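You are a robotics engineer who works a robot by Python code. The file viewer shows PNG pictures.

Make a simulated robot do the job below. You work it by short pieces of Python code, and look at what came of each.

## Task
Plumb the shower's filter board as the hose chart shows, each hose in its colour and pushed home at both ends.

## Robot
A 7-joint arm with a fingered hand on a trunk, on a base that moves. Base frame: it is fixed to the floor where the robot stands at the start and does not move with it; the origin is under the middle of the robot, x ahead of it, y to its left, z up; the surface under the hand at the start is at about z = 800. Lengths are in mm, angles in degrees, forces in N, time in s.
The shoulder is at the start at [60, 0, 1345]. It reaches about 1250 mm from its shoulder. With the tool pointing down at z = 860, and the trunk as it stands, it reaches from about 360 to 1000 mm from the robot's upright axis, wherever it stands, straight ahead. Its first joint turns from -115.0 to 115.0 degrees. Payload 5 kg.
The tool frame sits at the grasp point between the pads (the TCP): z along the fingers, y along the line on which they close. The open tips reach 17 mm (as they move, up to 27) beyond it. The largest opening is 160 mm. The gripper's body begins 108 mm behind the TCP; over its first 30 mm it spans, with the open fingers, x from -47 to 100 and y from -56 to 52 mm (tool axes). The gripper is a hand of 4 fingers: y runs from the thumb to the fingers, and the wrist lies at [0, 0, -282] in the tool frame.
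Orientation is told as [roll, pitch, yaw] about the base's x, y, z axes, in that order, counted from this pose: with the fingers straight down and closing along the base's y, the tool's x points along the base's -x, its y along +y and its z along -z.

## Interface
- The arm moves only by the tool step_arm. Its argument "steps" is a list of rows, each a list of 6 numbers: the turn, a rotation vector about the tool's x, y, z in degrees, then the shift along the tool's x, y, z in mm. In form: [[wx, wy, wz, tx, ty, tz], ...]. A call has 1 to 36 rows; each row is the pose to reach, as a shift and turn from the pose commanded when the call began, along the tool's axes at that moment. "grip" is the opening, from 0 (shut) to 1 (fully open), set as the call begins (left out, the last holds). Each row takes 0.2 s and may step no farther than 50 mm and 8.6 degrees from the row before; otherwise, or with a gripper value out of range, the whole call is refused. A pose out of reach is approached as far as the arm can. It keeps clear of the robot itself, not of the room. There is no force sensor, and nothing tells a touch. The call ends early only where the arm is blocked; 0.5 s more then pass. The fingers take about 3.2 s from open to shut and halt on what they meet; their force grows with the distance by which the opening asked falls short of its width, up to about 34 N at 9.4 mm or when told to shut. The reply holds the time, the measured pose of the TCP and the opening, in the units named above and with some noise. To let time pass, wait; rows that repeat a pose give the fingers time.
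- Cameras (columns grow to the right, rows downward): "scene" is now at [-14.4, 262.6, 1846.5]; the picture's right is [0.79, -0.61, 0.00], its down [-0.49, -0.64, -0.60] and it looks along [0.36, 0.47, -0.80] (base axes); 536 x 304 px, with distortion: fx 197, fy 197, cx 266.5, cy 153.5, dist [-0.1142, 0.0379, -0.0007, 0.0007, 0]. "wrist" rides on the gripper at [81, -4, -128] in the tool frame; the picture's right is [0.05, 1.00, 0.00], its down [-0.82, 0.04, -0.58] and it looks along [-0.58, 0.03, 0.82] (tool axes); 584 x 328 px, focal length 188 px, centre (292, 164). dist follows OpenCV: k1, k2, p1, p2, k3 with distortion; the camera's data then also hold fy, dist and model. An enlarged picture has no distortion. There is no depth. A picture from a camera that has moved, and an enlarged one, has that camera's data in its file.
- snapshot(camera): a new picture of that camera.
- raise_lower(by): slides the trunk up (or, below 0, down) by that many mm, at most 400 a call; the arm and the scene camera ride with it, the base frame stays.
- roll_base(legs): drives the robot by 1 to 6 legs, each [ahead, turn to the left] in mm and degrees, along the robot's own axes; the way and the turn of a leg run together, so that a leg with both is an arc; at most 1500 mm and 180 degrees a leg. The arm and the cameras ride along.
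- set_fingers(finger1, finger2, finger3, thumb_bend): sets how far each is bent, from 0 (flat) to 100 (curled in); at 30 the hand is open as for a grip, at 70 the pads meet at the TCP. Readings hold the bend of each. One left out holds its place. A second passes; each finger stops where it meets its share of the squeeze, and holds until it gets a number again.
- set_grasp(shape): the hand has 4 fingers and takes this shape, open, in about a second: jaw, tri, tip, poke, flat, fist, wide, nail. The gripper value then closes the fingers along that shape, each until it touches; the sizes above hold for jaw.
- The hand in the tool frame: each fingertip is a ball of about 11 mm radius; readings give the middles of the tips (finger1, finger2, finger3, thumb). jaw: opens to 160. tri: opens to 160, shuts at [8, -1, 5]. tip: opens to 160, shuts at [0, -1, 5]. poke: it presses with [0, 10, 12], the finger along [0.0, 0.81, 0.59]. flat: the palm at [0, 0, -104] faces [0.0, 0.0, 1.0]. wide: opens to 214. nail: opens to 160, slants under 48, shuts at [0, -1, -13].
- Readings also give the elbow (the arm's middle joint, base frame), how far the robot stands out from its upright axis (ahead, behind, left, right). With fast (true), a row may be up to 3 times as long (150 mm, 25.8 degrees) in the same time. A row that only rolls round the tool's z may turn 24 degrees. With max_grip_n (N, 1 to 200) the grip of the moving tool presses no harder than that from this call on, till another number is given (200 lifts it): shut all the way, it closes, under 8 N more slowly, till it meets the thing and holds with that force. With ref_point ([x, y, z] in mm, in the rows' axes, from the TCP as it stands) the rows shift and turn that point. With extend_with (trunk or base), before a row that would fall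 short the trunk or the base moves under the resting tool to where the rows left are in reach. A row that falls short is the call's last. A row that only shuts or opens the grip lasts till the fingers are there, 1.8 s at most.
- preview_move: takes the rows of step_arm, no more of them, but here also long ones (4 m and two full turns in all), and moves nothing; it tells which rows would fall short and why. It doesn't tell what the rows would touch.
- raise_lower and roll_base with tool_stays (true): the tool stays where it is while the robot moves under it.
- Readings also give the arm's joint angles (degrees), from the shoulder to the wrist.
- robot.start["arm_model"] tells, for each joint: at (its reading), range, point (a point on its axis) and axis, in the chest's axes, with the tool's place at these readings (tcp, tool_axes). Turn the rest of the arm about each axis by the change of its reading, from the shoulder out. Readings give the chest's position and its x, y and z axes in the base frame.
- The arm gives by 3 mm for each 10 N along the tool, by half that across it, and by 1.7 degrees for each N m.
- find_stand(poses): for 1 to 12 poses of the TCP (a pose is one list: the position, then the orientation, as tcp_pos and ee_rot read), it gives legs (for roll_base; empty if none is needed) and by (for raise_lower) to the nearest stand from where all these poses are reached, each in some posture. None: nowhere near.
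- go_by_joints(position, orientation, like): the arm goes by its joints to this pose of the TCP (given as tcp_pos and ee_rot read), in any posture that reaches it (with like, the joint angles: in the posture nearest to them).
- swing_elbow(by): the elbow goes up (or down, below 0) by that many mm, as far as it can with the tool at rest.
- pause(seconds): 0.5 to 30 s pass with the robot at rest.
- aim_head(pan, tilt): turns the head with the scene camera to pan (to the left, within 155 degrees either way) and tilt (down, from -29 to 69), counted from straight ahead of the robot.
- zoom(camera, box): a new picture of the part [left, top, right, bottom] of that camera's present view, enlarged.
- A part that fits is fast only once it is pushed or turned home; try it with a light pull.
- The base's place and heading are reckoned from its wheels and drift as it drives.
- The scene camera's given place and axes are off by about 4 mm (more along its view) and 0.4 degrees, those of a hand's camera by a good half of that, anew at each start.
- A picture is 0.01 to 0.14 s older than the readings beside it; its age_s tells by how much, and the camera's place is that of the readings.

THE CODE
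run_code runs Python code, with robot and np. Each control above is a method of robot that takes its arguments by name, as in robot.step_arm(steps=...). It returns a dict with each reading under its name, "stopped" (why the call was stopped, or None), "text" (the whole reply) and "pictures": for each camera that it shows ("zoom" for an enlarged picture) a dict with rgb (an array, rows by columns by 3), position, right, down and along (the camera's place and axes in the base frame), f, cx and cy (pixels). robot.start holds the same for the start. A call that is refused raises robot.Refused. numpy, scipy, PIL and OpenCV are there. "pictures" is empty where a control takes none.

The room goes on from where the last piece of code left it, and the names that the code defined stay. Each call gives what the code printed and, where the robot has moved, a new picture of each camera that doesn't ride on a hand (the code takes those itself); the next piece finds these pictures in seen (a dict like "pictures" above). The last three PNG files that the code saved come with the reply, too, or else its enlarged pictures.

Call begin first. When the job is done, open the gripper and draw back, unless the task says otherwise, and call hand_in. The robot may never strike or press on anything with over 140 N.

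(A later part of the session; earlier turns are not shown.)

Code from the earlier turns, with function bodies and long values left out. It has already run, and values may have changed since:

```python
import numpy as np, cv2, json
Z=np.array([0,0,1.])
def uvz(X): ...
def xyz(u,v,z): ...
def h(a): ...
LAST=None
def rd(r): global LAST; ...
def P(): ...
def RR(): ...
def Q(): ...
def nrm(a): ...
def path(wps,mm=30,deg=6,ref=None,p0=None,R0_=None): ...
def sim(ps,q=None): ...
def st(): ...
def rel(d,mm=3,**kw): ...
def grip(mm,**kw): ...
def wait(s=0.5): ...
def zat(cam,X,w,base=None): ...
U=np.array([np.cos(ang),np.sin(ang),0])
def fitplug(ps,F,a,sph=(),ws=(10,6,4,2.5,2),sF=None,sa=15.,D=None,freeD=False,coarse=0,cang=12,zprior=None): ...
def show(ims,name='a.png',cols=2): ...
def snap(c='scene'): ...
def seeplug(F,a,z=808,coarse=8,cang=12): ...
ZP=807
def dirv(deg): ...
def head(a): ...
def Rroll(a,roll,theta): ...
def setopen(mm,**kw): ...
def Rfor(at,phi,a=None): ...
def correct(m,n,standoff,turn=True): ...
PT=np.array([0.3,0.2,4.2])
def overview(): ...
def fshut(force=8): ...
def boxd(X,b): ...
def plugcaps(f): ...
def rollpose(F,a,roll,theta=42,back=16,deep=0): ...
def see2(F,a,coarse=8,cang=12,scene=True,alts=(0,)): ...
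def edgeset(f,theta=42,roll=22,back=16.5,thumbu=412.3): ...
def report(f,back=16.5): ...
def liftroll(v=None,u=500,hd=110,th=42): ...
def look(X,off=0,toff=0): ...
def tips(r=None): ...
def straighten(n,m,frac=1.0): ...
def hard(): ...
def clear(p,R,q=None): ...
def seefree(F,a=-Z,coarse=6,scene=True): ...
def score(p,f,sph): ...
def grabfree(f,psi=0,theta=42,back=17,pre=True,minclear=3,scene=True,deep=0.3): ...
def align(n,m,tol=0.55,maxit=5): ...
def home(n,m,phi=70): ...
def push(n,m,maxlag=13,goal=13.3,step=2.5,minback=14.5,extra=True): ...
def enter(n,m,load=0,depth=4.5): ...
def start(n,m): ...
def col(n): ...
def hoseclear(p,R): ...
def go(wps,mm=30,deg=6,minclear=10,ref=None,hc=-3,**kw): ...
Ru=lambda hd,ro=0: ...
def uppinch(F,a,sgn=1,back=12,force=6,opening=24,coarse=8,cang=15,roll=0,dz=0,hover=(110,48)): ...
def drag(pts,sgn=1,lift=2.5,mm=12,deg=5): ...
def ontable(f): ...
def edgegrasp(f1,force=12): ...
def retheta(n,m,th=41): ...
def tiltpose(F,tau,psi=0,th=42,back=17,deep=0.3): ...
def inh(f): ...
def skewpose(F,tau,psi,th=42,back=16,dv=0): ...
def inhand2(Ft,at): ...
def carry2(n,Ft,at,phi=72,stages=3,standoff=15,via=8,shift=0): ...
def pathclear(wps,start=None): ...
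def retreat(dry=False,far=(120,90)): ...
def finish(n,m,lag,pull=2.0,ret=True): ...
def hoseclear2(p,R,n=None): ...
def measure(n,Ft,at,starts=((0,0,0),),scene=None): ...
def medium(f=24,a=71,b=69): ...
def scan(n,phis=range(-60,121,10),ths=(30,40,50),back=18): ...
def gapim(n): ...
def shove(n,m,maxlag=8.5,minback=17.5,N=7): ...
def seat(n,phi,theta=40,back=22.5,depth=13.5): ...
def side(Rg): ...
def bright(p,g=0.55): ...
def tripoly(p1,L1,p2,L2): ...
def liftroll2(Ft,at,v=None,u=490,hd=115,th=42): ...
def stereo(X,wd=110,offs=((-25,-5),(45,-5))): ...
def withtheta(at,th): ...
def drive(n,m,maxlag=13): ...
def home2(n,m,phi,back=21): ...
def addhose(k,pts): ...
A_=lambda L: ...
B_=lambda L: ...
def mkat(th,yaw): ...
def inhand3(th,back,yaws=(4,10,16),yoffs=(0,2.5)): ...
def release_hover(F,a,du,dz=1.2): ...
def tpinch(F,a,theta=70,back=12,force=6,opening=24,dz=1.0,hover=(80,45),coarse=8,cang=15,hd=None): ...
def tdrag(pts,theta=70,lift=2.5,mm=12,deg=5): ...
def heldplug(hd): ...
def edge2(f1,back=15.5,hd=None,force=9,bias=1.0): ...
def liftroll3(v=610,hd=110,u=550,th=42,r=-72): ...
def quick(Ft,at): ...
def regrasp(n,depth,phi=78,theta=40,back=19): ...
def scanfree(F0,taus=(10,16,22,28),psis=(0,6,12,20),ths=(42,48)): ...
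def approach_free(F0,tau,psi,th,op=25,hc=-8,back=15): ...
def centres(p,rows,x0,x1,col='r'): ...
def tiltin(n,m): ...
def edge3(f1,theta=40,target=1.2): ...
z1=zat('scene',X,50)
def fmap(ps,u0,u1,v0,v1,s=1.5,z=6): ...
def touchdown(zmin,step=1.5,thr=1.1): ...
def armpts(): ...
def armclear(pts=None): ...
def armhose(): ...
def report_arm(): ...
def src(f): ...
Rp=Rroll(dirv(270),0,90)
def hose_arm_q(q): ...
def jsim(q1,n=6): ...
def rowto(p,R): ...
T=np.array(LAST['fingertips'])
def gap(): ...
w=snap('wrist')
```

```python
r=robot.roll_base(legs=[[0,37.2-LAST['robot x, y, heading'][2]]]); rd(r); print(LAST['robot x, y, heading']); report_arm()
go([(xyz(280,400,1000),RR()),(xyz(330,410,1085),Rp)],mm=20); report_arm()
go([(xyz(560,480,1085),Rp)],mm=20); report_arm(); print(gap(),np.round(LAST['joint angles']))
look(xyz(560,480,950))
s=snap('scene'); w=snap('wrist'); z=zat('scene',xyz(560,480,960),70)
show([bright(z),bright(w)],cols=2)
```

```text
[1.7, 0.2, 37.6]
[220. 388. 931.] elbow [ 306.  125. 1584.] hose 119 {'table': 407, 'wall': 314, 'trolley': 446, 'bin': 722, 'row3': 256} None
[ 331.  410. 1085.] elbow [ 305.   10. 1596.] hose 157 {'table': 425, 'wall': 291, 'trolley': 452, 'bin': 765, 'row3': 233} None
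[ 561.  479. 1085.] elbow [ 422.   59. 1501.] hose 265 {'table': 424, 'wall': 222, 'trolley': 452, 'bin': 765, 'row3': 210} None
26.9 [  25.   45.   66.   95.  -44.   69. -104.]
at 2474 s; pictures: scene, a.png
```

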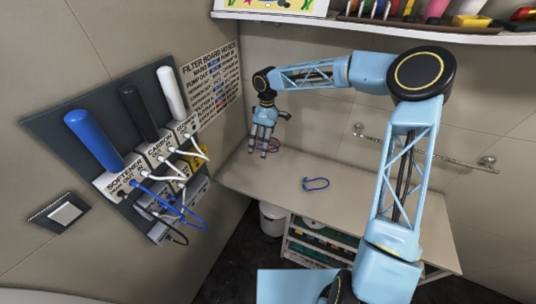

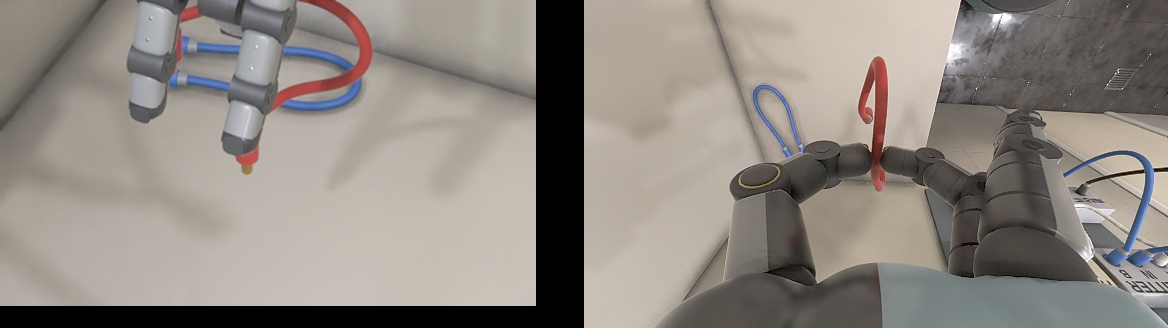

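```python
go([(xyz(595,600,1040),Rp)],mm=20); wait(1.0)
ims=[]
for tgt in ((592,598,985),(570,580,935),(545,555,885),(525,525,845)):
    go([(xyz(*tgt),Rp)],mm=8); w=snap('wrist'); ims.append(bright(w)); print(gap())
show(ims,cols=2)
```

```text
26.9
26.9
26.9
26.9
at 2493 s; pictures: scene, a.png
```

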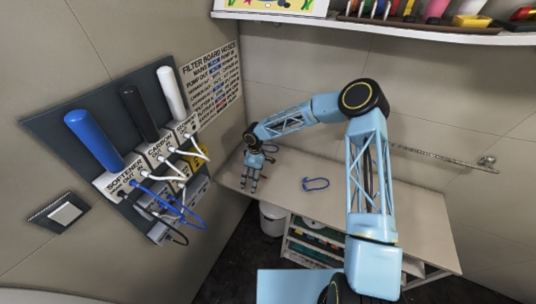

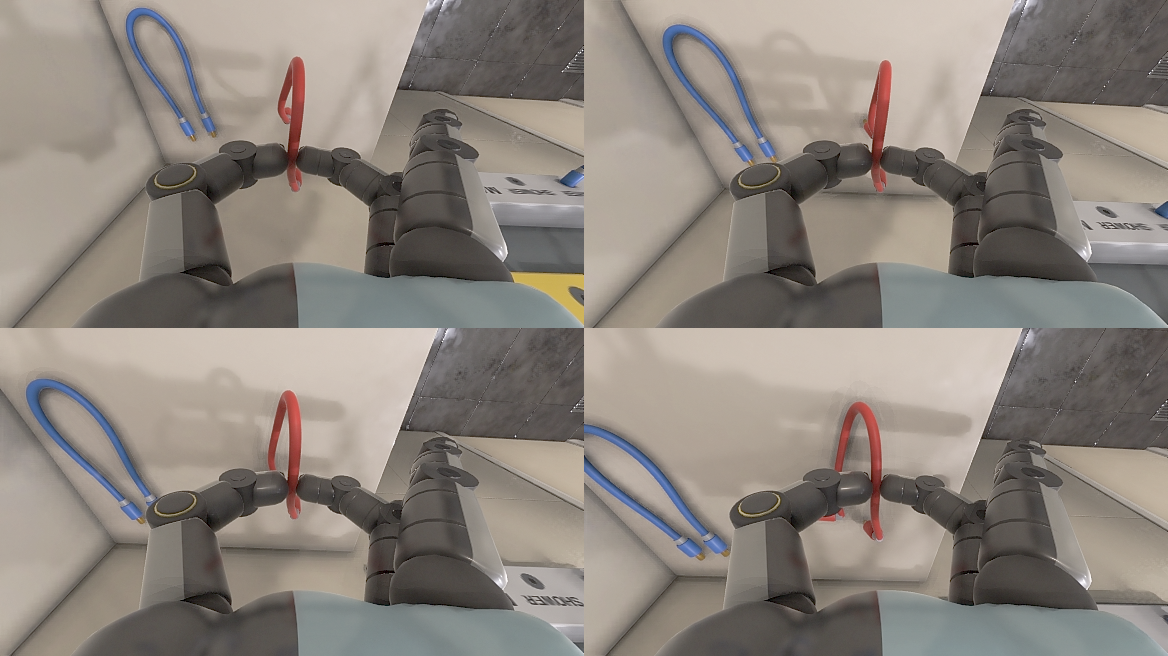

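```python
ims=[]
for tgt in ((520,485,828),(518,445,820)):
    go([(xyz(*tgt),Rp)],mm=8,minclear=3); w=snap('wrist'); ims.append(bright(w)); print(gap())
ims.append(fmap(w,430,680,350,650,2.0,z=805))
show(ims,cols=2)
```

```text
26.9
Traceback (most recent call last):
  File "code308", line 3, in <module>
    go([(xyz(*tgt),Rp)],mm=8,minclear=3); w=snap('wrist'); ims.append(bright(w)); print(gap())
    ~~^^^^^^^^^^^^^^^^^^^^^^^^^^^^^^^^^^
  File "code114", line 18, in go
    return _go(wps,mm,deg,minclear,ref,**kw)
Exception: clearance (1.8, 'table', 12) q [ 19.04  57.5   49.99 109.27 -63.07  46.44 -88.66] e 3.184787522268349e-06
at 2495 s; pictures: scene
```

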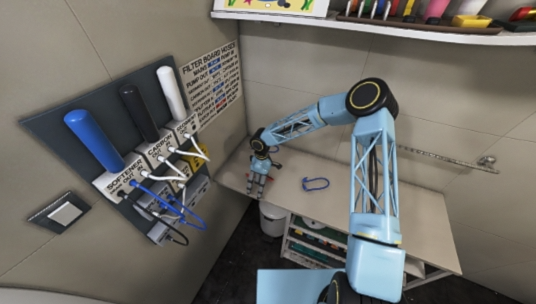

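```python
go([(xyz(518,445,815),Rp)],mm=8,minclear=-8); w=snap('wrist'); print(gap())
show([bright(w),fmap(w,430,680,350,650,2.0,z=805)],cols=2)
```

```text
26.9
at 2498 s; pictures: scene, a.png
```

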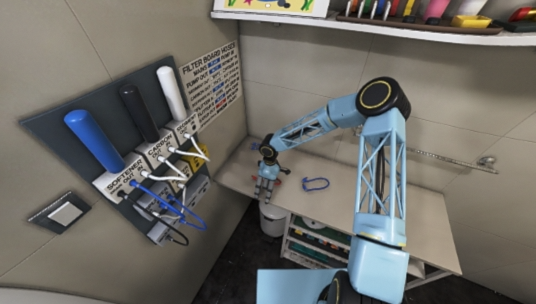

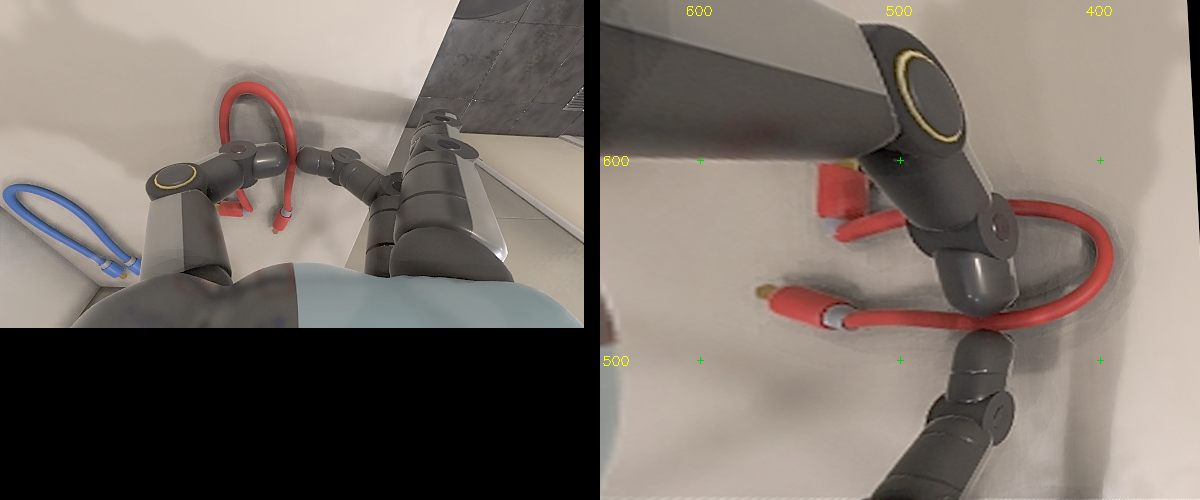

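```python
grip(30,max_grip_n=5); wait(0.6)
rel(Z*90,mm=15)
r=robot.set_grasp(shape='tip'); rd(r); grip(30,max_grip_n=8)
print(LAST['fingertips'],LAST['opening'])
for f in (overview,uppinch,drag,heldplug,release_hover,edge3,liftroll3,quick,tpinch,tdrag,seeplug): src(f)
```

```text
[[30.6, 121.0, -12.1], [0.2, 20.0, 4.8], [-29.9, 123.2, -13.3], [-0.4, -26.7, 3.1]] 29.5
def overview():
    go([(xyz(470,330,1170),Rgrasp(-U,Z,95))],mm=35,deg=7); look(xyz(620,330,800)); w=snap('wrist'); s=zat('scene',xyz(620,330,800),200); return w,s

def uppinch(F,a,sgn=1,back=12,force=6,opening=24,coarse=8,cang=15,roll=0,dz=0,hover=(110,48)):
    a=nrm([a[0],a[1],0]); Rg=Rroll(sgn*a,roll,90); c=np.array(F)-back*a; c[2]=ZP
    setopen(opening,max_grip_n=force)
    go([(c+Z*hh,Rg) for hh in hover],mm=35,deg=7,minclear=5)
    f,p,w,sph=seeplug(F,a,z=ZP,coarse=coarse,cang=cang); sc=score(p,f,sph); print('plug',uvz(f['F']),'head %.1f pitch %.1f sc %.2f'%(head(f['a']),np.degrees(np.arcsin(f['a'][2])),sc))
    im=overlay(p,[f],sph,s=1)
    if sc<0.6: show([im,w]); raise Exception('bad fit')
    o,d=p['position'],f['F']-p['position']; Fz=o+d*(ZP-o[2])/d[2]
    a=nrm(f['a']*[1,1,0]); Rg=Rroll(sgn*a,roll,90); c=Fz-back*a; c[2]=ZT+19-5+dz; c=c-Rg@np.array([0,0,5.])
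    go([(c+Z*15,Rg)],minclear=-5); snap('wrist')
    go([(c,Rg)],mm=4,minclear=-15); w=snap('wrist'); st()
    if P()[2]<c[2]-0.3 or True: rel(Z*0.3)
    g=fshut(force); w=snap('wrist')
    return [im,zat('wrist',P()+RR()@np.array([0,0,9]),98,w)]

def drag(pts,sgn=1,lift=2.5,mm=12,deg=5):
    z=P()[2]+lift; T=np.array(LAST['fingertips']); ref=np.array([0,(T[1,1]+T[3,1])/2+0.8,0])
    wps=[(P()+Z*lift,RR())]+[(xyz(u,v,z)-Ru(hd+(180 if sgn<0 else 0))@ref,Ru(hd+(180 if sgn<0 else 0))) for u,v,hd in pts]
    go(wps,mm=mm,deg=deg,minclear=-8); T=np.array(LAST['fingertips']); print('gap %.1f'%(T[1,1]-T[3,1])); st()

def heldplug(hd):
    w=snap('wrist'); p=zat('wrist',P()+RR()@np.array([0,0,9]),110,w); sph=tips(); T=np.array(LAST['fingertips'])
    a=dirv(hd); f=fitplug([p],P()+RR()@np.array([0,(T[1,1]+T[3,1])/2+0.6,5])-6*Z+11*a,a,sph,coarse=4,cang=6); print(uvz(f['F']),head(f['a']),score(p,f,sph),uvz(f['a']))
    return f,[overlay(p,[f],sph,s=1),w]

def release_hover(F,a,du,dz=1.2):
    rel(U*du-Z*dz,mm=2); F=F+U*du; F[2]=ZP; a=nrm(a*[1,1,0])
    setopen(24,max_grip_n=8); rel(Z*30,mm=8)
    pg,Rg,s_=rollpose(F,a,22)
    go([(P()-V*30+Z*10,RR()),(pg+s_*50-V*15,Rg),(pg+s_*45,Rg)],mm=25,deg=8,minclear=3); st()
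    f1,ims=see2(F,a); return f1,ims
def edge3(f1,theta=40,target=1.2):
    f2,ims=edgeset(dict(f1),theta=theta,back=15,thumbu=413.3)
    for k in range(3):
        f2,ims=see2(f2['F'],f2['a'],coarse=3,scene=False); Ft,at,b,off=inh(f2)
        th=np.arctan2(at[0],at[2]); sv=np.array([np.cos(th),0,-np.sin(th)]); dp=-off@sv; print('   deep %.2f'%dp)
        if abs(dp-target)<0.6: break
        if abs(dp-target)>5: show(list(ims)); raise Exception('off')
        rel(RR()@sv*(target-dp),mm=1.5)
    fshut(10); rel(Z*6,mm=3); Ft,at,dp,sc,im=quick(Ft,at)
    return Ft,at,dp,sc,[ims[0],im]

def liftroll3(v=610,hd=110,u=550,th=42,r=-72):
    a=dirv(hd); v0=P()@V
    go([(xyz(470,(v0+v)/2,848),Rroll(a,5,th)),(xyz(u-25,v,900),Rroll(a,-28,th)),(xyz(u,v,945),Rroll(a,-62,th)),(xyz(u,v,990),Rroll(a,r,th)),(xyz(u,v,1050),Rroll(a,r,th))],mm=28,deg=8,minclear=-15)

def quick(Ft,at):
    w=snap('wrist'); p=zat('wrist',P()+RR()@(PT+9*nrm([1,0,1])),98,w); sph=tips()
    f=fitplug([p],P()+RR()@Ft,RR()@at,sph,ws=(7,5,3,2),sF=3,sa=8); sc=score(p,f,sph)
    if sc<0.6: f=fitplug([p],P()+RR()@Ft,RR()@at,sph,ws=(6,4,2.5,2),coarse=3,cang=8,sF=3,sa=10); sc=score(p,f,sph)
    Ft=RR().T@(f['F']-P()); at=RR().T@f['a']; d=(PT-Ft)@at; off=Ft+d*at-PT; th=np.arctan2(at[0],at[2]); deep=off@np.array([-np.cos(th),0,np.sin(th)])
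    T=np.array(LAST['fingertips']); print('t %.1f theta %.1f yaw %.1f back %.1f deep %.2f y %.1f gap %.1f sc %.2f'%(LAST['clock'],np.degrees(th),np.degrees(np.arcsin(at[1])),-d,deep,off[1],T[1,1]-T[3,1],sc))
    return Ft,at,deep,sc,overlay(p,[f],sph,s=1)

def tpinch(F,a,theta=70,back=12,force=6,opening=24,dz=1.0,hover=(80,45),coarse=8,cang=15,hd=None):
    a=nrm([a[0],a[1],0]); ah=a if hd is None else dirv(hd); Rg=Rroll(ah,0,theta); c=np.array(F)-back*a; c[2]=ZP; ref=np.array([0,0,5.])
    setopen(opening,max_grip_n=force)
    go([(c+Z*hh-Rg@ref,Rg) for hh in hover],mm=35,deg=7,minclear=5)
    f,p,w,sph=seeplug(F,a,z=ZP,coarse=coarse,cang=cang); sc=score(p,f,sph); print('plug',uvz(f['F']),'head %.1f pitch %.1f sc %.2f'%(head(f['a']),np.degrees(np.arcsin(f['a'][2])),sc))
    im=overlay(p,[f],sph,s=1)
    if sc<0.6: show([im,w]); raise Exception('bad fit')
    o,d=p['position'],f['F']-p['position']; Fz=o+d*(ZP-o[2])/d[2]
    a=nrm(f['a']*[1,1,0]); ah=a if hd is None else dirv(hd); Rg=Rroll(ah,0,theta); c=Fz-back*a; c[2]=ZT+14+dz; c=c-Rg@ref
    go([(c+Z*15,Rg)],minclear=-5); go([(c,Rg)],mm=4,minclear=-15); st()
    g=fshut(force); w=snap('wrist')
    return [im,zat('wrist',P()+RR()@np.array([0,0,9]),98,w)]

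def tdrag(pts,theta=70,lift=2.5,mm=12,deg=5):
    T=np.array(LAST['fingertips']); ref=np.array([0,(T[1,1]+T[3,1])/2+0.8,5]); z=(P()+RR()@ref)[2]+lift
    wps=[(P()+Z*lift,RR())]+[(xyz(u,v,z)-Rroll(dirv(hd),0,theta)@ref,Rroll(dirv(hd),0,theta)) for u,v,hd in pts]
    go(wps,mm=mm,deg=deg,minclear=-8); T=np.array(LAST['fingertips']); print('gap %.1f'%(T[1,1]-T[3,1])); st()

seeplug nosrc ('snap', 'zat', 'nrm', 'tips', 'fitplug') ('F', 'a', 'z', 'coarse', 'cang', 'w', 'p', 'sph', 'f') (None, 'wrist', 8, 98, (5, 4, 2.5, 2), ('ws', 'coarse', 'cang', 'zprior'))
at 2505 s; pictures: scene
```

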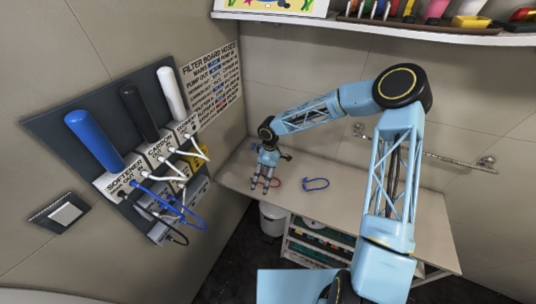

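```python
print(np.round(LAST['joint angles']))
for via in (180,0):
    wps=[(xyz(540,430,980),RR())]+[(xyz(540,430,980),Ru(h_)) for h_ in ((225,180,135,90) if via==180 else (315,0,45,90))]
    out=sim(path(wps,30,8)); print(via,np.round(out[0]),out[1:])
```

```text
[ 23.  52.  56. 110. -57.  52. -93.]
180 [  1.  32.  21. 107. -16.  44.  53.] (np.float64(5.281520782591803e-06), (112.3, 'table', 14))
0 [  34.   93.  104.  107.  -89.  104. -172.] (np.float64(1.5803350688985824), (102.3, 'shelf', 25))
at 2505 s; pictures: none, as the robot has not moved
```

```python
wps=[(xyz(540,430,980),RR())]+[(xyz(540,430,980),Ru(h_)) for h_ in (225,180,135,90)]+[(xyz(540,520,940),Ru(90))]
go(wps,mm=30,deg=8); st()
w=snap('wrist'); show([fmap(w,400,840,300,760,1.6,z=801),bright(w)],cols=2)
```

```text
uvz [541.32 521.19 938.5 ] q [ -7.3  40.2  19.8  97.6 -18.   45.6  59.6] elbow [ 349.36  217.79 1517.1 ] open 29.2 stop None t 2512.5
at 2513 s; pictures: scene, a.png
```

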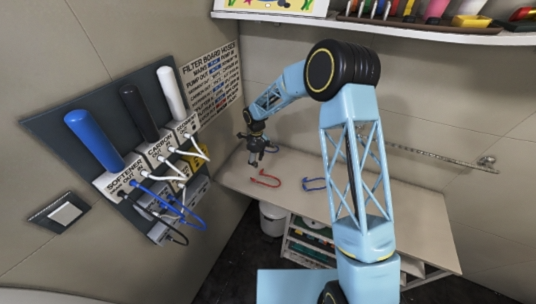

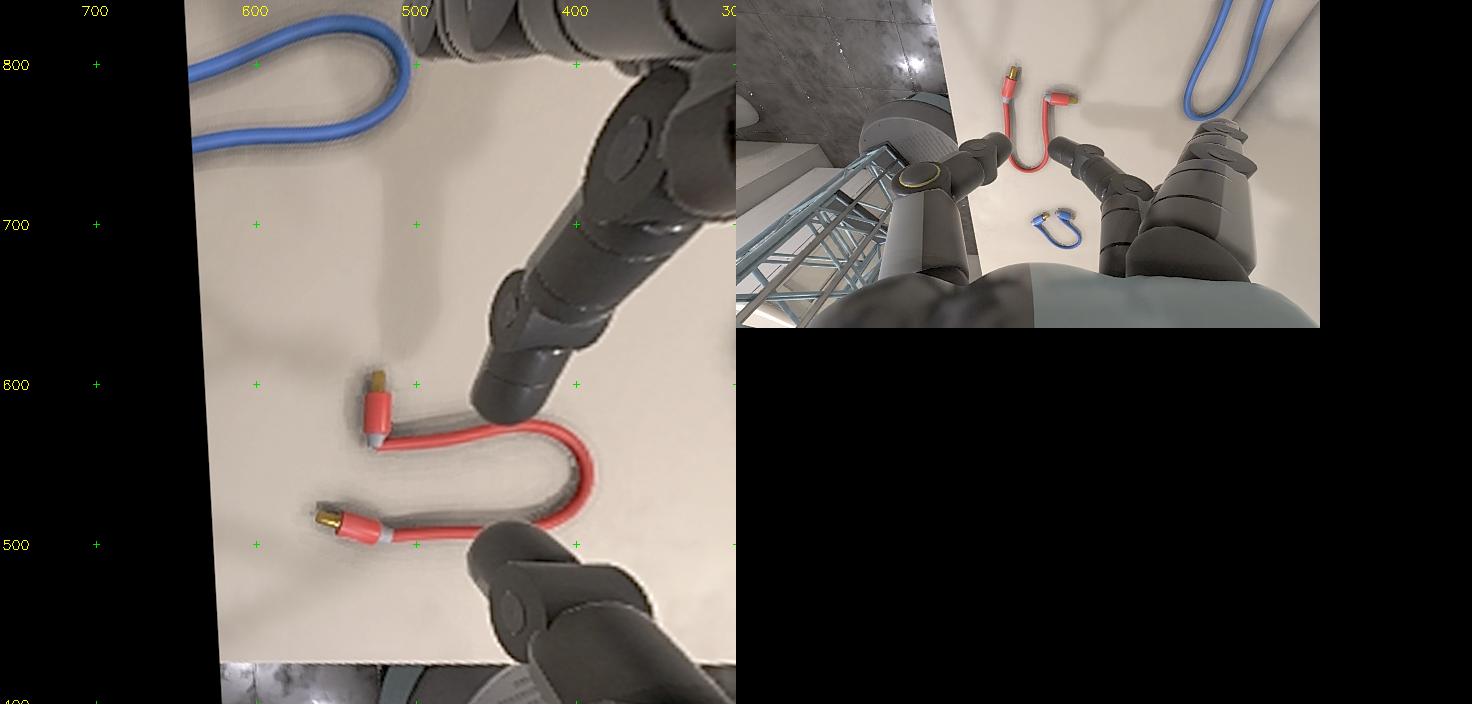

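```python
ims=uppinch(xyz(515,547,ZP),dirv(78),sgn=1,hover=(48,),dz=1.2)
show(ims)
```

```text
plug [514.51 549.97 809.81] head 74.3 pitch 0.8 sc 0.85
uvz [510.39 536.29 819.8 ] q [-14.9  48.4  12.5  99.6 -16.7  33.4  77.1] elbow [ 360.67  284.58 1462.3 ] open 23.4 stop None t 2518.7
gap 31.5 [[30.0, 123.7, -13.3], [-0.1, 17.5, 5.9], [-28.8, 124.3, -14.3], [-0.6, -14.0, 3.4]]
at 2522 s; pictures: scene, a.png
```

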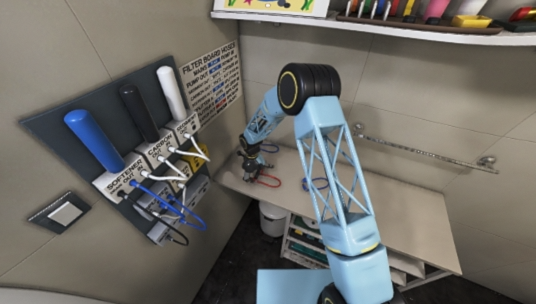

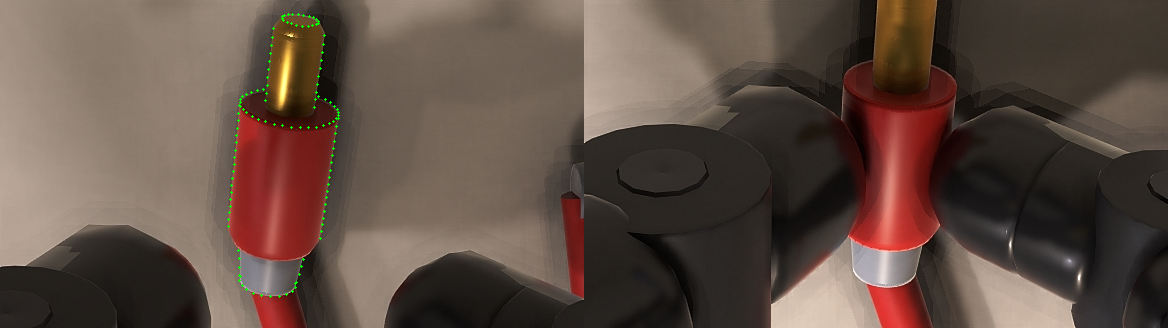

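```python
drag([(500,562,95),(465,595,118),(440,618,120),(428,630,114)],sgn=1)
f,ims=heldplug(114); show(ims)
```

```text
gap 28.1
uvz [423.94 631.23 822.9 ] q [-19.2  51.8  22.   94.8 -27.9  39.3  56.1] elbow [ 351.42  323.15 1438.9 ] open 123.5 stop None t 2525.6
[421.42 642.63 809.89] 115.25554320296877 0.8478260869565217 [-0.43  0.9  -0.01]
at 2526 s; pictures: scene, a.png
```

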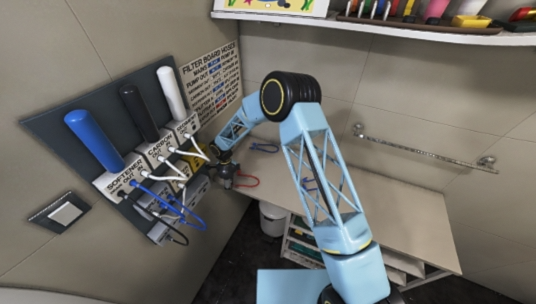

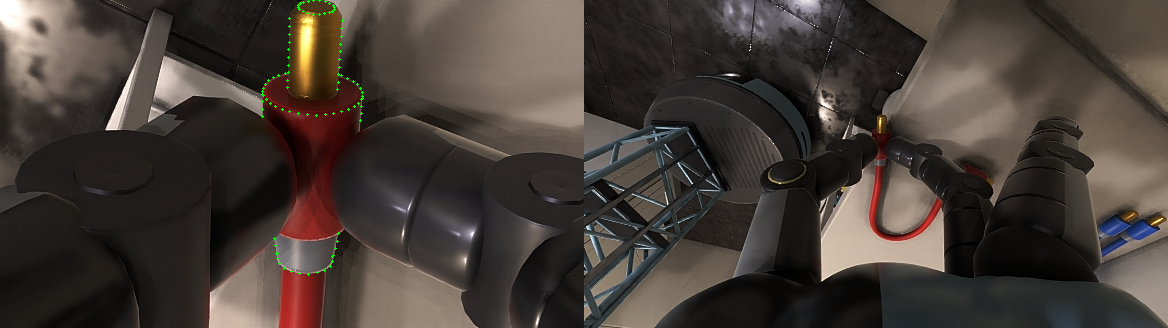

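```python
f1,ims=release_hover(f['F'].copy(),f['a'],1.6)
print(uvz(f1['F']),head(f1['a']),uvz(f1['a']))
show(list(ims))
```

```text
uvz [415.75 617.04 851.5 ] q [ 17.4  60.1  44.4 120.3 -43.4 -16.   34.2] elbow [ 495.97  107.49 1383.6 ] open 24.1 stop None t 2532.1
plug [424.27 642.29 806.55] head 116.2 pitch -2.0 141 144
[424.27 642.29 806.55] 116.2453634951892 [-0.44  0.9  -0.03]
at 2533 s; pictures: scene, a.png
```

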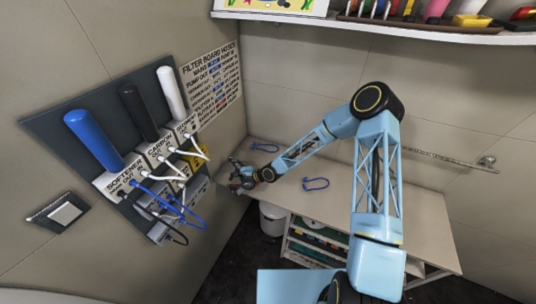

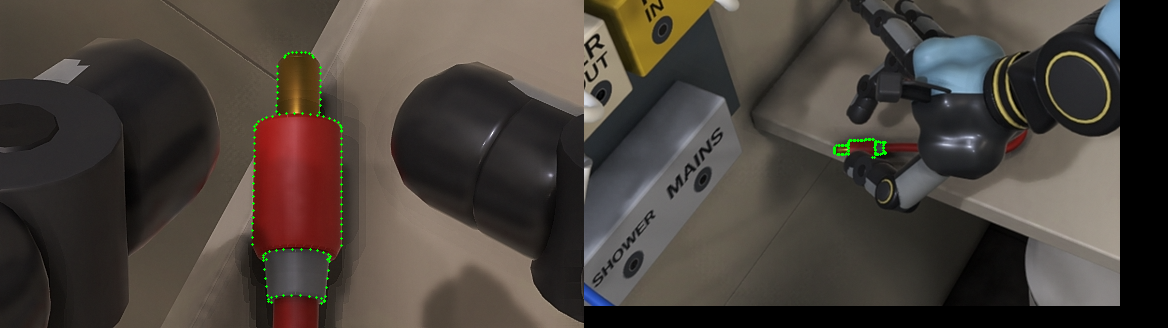

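```python
Ft,at,dp,sc,ims=edge3(f1); show(ims)
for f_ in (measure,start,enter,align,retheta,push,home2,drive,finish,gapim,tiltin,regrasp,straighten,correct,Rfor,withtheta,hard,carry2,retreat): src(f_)
```

```text
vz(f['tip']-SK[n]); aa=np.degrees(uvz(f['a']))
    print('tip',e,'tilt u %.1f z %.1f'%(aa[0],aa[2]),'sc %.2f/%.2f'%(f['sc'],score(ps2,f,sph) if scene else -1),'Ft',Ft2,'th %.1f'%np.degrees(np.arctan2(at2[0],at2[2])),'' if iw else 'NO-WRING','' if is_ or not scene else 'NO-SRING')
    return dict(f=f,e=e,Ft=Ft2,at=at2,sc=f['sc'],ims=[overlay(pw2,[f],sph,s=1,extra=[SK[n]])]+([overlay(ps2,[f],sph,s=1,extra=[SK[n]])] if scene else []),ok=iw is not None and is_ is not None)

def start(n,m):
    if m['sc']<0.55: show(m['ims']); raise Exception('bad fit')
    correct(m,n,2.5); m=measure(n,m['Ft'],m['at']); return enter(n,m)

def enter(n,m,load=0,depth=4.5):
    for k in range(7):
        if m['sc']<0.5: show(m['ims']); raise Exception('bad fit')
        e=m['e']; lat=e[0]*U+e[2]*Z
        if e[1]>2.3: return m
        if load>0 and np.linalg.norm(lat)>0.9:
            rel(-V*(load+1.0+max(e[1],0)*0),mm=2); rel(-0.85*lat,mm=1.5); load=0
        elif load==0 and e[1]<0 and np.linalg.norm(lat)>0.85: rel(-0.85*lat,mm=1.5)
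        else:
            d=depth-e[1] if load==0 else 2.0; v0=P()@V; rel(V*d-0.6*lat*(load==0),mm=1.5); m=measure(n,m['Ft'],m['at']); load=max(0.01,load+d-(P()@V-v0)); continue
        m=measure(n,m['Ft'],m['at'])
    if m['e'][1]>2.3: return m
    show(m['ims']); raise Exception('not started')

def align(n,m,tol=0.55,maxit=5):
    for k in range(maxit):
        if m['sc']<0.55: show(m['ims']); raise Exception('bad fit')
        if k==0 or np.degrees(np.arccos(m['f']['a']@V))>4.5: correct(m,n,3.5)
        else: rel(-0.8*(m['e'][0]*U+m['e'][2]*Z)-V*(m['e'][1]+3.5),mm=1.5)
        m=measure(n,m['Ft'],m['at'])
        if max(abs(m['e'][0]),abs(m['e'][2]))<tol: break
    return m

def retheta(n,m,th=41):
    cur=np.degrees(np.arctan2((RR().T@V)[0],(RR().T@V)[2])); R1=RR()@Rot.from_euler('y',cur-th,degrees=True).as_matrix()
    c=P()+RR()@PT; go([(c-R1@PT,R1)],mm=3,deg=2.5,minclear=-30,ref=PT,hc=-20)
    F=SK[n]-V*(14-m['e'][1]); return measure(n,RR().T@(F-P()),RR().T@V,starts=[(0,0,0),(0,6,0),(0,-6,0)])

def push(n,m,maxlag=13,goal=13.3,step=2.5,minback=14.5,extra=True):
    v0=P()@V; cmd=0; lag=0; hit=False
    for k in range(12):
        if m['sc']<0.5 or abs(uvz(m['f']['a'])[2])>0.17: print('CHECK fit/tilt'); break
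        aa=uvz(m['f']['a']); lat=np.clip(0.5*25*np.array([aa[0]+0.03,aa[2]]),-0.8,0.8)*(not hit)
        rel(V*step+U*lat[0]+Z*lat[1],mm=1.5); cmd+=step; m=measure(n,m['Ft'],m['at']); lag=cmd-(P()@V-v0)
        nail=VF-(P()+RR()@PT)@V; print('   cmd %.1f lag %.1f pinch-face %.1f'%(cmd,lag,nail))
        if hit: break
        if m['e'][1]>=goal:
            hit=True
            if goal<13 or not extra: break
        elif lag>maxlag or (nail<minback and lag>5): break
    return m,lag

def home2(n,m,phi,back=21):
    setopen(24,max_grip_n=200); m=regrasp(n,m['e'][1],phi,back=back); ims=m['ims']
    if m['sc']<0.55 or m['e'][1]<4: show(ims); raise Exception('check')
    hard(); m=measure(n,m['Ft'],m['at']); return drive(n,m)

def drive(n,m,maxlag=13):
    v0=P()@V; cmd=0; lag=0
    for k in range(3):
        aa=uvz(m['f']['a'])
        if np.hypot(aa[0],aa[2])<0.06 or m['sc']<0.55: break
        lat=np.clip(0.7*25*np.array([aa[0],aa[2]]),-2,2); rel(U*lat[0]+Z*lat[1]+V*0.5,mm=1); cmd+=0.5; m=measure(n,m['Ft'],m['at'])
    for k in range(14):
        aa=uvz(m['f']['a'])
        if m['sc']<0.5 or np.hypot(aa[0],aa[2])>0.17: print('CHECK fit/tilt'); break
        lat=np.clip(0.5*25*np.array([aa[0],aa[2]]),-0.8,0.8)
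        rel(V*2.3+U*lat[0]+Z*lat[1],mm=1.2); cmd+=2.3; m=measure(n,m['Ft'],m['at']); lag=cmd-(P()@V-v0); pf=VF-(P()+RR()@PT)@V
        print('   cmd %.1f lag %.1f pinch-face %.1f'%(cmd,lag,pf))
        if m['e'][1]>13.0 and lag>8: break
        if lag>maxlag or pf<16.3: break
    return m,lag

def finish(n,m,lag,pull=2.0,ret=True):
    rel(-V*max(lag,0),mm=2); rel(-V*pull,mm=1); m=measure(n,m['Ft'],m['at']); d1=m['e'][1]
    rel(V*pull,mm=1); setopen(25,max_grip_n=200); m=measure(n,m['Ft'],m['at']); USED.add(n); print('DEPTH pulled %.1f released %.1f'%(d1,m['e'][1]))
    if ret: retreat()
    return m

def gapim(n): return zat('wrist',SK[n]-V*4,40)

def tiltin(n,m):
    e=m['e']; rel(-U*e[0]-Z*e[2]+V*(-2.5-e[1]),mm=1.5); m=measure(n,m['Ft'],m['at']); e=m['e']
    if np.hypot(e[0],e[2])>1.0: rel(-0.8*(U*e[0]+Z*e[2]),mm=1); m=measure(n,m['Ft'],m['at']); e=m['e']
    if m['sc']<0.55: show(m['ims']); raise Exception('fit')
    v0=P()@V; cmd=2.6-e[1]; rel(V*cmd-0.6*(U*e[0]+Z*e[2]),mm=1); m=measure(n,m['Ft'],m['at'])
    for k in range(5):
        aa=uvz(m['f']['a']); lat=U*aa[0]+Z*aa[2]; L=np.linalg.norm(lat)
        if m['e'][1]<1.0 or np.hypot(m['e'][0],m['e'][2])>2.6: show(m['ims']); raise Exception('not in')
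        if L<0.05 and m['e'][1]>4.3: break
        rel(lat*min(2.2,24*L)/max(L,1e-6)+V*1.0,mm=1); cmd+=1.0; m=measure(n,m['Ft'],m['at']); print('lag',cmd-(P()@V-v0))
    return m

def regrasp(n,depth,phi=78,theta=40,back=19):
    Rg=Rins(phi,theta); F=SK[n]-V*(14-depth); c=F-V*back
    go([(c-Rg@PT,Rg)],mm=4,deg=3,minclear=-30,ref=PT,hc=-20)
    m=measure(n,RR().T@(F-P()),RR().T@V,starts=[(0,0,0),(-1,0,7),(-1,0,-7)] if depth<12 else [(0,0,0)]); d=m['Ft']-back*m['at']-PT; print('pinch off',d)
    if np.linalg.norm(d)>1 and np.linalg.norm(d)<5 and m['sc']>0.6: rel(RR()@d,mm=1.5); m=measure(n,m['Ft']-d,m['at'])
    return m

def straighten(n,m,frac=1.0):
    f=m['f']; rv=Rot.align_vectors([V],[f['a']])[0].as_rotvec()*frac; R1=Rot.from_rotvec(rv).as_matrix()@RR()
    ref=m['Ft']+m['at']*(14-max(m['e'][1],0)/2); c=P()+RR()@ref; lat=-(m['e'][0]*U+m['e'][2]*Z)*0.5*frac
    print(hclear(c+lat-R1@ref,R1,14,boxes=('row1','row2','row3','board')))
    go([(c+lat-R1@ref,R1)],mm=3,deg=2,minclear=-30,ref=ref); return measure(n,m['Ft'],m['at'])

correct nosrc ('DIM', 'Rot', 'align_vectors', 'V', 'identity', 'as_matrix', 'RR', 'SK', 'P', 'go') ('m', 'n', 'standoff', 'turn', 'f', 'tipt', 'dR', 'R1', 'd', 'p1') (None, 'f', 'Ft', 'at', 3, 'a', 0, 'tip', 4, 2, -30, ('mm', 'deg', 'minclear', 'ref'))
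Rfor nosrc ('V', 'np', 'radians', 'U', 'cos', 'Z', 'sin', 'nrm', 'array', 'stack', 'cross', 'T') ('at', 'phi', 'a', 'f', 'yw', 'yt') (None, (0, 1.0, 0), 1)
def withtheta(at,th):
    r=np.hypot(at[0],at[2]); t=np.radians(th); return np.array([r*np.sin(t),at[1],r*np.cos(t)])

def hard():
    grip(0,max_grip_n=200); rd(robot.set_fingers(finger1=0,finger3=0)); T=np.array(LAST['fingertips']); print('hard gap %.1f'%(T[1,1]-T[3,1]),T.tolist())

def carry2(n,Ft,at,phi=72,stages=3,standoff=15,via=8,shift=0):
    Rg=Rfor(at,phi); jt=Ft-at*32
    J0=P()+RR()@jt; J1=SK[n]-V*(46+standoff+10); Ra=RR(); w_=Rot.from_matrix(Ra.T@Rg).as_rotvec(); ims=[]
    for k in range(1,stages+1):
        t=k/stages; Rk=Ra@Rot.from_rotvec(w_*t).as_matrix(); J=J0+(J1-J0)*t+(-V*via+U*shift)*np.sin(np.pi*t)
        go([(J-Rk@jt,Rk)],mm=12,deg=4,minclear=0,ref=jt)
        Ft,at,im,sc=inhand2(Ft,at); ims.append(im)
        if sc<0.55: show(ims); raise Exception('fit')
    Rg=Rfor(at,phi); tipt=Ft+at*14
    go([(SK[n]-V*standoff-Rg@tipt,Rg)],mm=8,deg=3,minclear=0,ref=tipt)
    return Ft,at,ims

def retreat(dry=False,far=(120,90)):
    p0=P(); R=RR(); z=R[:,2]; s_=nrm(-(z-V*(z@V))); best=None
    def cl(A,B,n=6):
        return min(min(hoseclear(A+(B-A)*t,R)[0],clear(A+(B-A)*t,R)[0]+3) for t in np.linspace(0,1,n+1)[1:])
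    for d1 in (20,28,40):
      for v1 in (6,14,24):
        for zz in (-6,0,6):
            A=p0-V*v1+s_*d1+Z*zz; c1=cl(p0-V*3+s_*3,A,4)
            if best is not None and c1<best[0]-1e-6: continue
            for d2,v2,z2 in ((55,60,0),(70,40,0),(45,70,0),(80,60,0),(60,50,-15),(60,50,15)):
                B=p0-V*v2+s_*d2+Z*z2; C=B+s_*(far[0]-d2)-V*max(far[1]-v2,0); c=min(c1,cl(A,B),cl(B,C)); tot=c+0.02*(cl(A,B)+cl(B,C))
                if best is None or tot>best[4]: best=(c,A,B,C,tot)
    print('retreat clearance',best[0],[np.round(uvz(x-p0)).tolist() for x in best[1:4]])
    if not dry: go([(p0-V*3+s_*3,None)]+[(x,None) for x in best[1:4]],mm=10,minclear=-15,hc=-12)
at 2544 s; pictures: scene, a.png
```

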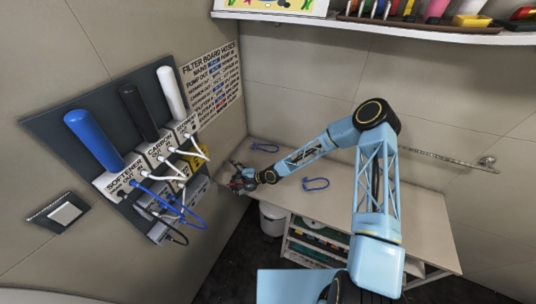

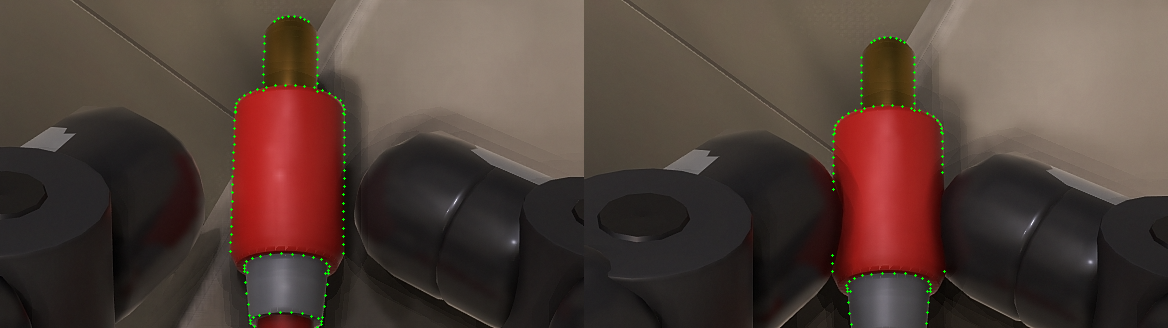

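```python
Ft,at,dp,sc,im0=quick(Ft,at)
if dp>0.3 and sc>0.55:
    liftroll3()
    Ft,at,dp,sc,im1=quick(Ft,at); wait(1.0); Ft,at,dp,sc,im2=quick(Ft,at)
    show([im0,im1,im2,snap('wrist')])
else: show([im0])
```

```text
t 2544.2 theta 38.0 yaw -1.7 back 16.2 deep 2.91 y 2.2 gap 34.8 sc 0.86
t 2549.0 theta 32.5 yaw -5.6 back 11.7 deep -8.65 y 1.0 gap 31.1 sc 0.44
t 2552.6 theta 30.3 yaw -5.3 back 11.8 deep -8.95 y 1.0 gap 31.1 sc 0.48
at 2553 s; pictures: scene, a.png
```

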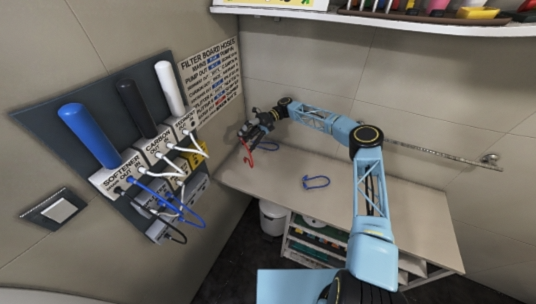

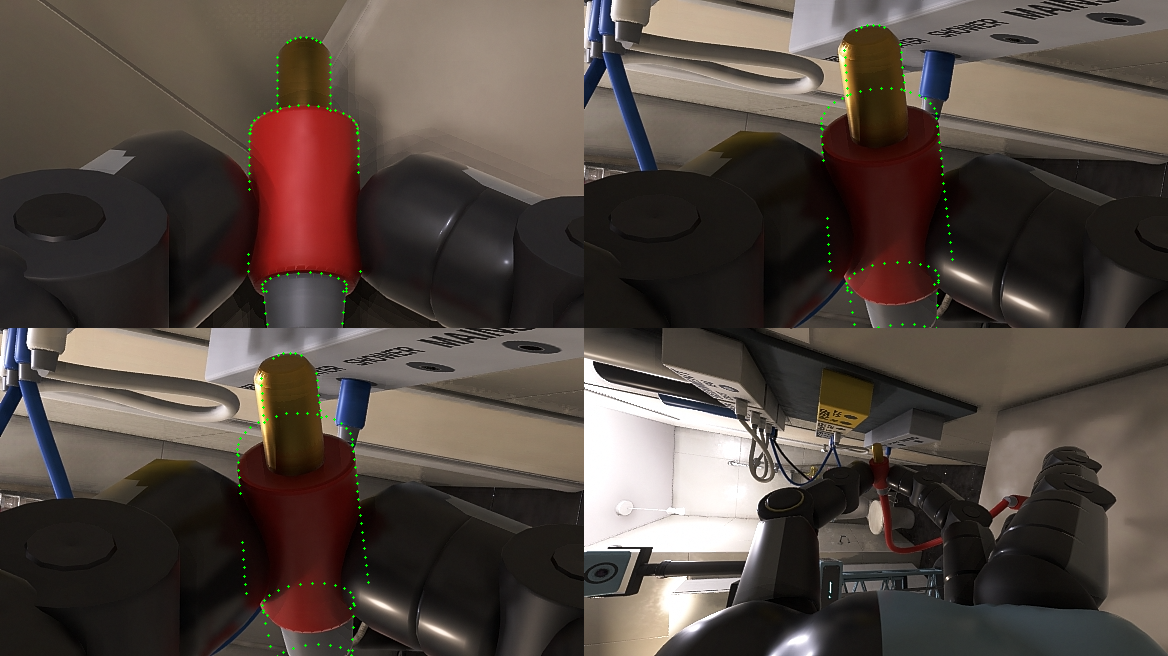

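```python
def refit(ths=(55,65,75,85),yaws=(-6,0),backs=(13,17)):
    w=snap('wrist'); p=zat('wrist',P()+RR()@(PT+9*nrm([1,0,1])),98,w); sph=tips(); best=None
    for th in ths:
        for yw in yaws:
            for b in backs:
                a0=mkat(th,yw); F0=PT+a0*b+np.array([0,1.5,0])
                f=fitplug([p],P()+RR()@F0,RR()@a0,sph,ws=(7,5,3,2),sF=3,sa=8); sc=score(p,f,sph)
                if best is None or sc>best[0]: best=(sc,f)
    f=best[1]; return quick(RR().T@(f['F']-P()),RR().T@f['a'])
Ft,at,dp,sc,im=refit(); show([im]); print(Ft,at,PT, LAST['fingertips'])
```

```text
t 2552.6 theta 92.8 yaw -10.1 back 13.9 deep 1.31 y 2.4 gap 31.1 sc 0.85
[14.45  0.16  4.82] [ 0.98 -0.18 -0.05] [0.3 0.2 4.2] [[29.2, 124.4, -14.3], [0.2, 16.1, 5.0], [-29.6, 124.9, -15.2], [0.4, -15.0, 3.7]]
at 2553 s; pictures: a.png
```

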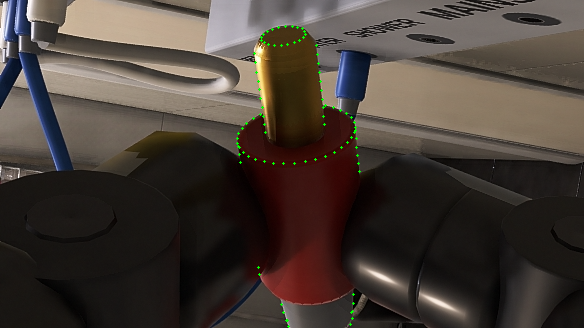

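```python
z0=zat('scene',xyz(560,570,960),80)
a=dirv(110)
go([(xyz(555,570,1040),Rroll(a,-35,65)),(xyz(560,540,1020),Ru(110))],mm=20,deg=6); print(gap())
z1=zat('scene',xyz(560,520,930),80); w=snap('wrist')
show([bright(z0),bright(z1),bright(w)])
```

```text
Traceback (most recent call last):
  File "code319", line 3, in <module>
    go([(xyz(555,570,1040),Rroll(a,-35,65)),(xyz(560,540,1020),Ru(110))],mm=20,deg=6); print(gap())
    ~~^^^^^^^^^^^^^^^^^^^^^^^^^^^^^^^^^^^^^^^^^^^^^^^^^^^^^^^^^^^^^^^^^^^^^^^^^^^^^^^
  File "code114", line 18, in go
    return _go(wps,mm,deg,minclear,ref,**kw)
Exception: clearance (-4.0, 'back', 24) q [ 14.37  47.75  56.87  90.42 -42.82  65.83  56.41] e 2.1794850081655284e-05
at 2553 s; pictures: 4859_zoom.png
```

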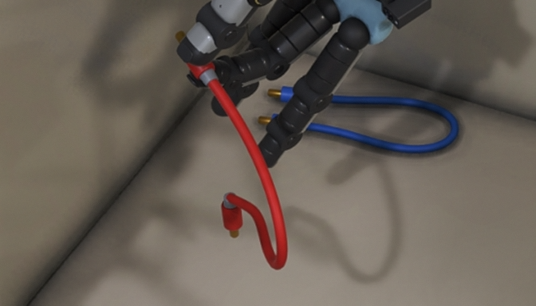

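```python
a=dirv(110)
go([(xyz(515,570,1040),Rroll(a,-35,50)),(xyz(530,540,1030),Rroll(a,-10,70)),(xyz(550,540,1020),Ru(110))],mm=20,deg=6); print(gap())
z1=zat('scene',xyz(550,520,930),80); w=snap('wrist')
show([bright(z1),bright(w)])
```

```text
Traceback (most recent call last):
  File "code320", line 2, in <module>
    go([(xyz(515,570,1040),Rroll(a,-35,50)),(xyz(530,540,1030),Rroll(a,-10,70)),(xyz(550,540,1020),Ru(110))],mm=20,deg=6); print(gap())
    ~~^^^^^^^^^^^^^^^^^^^^^^^^^^^^^^^^^^^^^^^^^^^^^^^^^^^^^^^^^^^^^^^^^^^^^^^^^^^^^^^^^^^^^^^^^^^^^^^^^^^^^^^^^^^^^^^^^^^
  File "code114", line 18, in go
    return _go(wps,mm,deg,minclear,ref,**kw)
Exception: clearance (5.1, 'back', 24) q [ 13.97  46.73  56.27  91.67 -41.98  64.9   56.82] e 1.6083228744062068e-05
at 2553 s; pictures: none, as the robot has not moved
```

```python
print(clear(P(),RR(),Q()))
rel(-U*45,mm=15); print(clear(P(),RR(),Q()))
go([(xyz(505,570,1040),Rroll(a,-35,50)),(xyz(530,540,1030),Rroll(a,-10,70)),(xyz(550,540,1020),Ru(110))],mm=20,deg=6); print(gap())
z1=zat('scene',xyz(550,520,930),80); w=snap('wrist')
show([bright(z1),bright(w)])
```

```text
(-3.7, 'back', 24)
(42.1, 'back', 24)
23.3
at 2558 s; pictures: scene, a.png
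```

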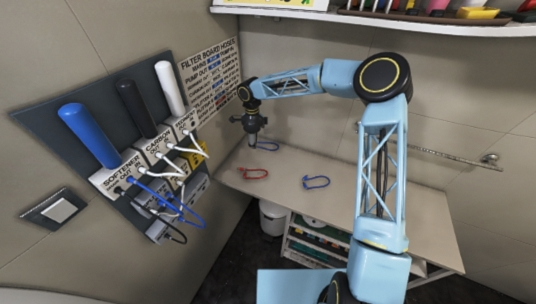

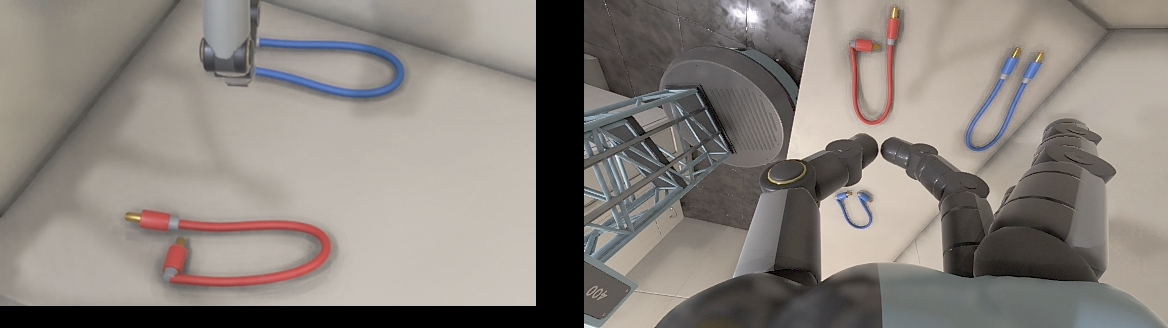

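```python
setopen(30,max_grip_n=8)
go([(xyz(530,590,960),Ru(90))],mm=25,deg=7)
w=snap('wrist'); show([fmap(w,400,660,420,720,2.5,z=805),bright(w)],cols=2)
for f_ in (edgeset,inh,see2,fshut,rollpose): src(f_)
```

```text
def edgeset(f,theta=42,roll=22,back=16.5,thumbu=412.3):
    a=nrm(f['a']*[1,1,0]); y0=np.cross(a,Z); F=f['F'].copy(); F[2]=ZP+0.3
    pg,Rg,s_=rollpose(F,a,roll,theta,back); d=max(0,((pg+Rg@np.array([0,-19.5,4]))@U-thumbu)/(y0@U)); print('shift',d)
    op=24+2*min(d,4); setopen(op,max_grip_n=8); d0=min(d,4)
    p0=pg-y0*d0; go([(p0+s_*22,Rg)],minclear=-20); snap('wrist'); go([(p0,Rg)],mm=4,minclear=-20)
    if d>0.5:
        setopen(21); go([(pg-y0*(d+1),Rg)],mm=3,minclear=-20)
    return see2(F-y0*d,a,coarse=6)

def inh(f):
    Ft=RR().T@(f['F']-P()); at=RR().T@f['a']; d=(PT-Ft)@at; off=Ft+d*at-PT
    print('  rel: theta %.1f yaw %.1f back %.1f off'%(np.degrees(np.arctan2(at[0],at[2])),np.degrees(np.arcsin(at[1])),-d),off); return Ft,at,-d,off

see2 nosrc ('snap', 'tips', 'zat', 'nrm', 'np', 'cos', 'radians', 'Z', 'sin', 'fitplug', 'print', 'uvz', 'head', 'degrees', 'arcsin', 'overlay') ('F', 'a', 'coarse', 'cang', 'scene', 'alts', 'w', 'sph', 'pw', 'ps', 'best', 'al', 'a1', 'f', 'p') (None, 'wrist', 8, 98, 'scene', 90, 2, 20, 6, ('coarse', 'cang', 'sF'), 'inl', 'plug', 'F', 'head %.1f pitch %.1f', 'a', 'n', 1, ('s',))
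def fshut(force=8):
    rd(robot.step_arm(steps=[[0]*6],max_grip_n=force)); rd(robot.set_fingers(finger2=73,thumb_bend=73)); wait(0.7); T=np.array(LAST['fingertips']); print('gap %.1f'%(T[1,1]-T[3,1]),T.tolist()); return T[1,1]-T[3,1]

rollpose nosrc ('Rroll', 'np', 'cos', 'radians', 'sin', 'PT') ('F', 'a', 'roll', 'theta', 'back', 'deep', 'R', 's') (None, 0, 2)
at 2561 s; pictures: scene, a.png
```

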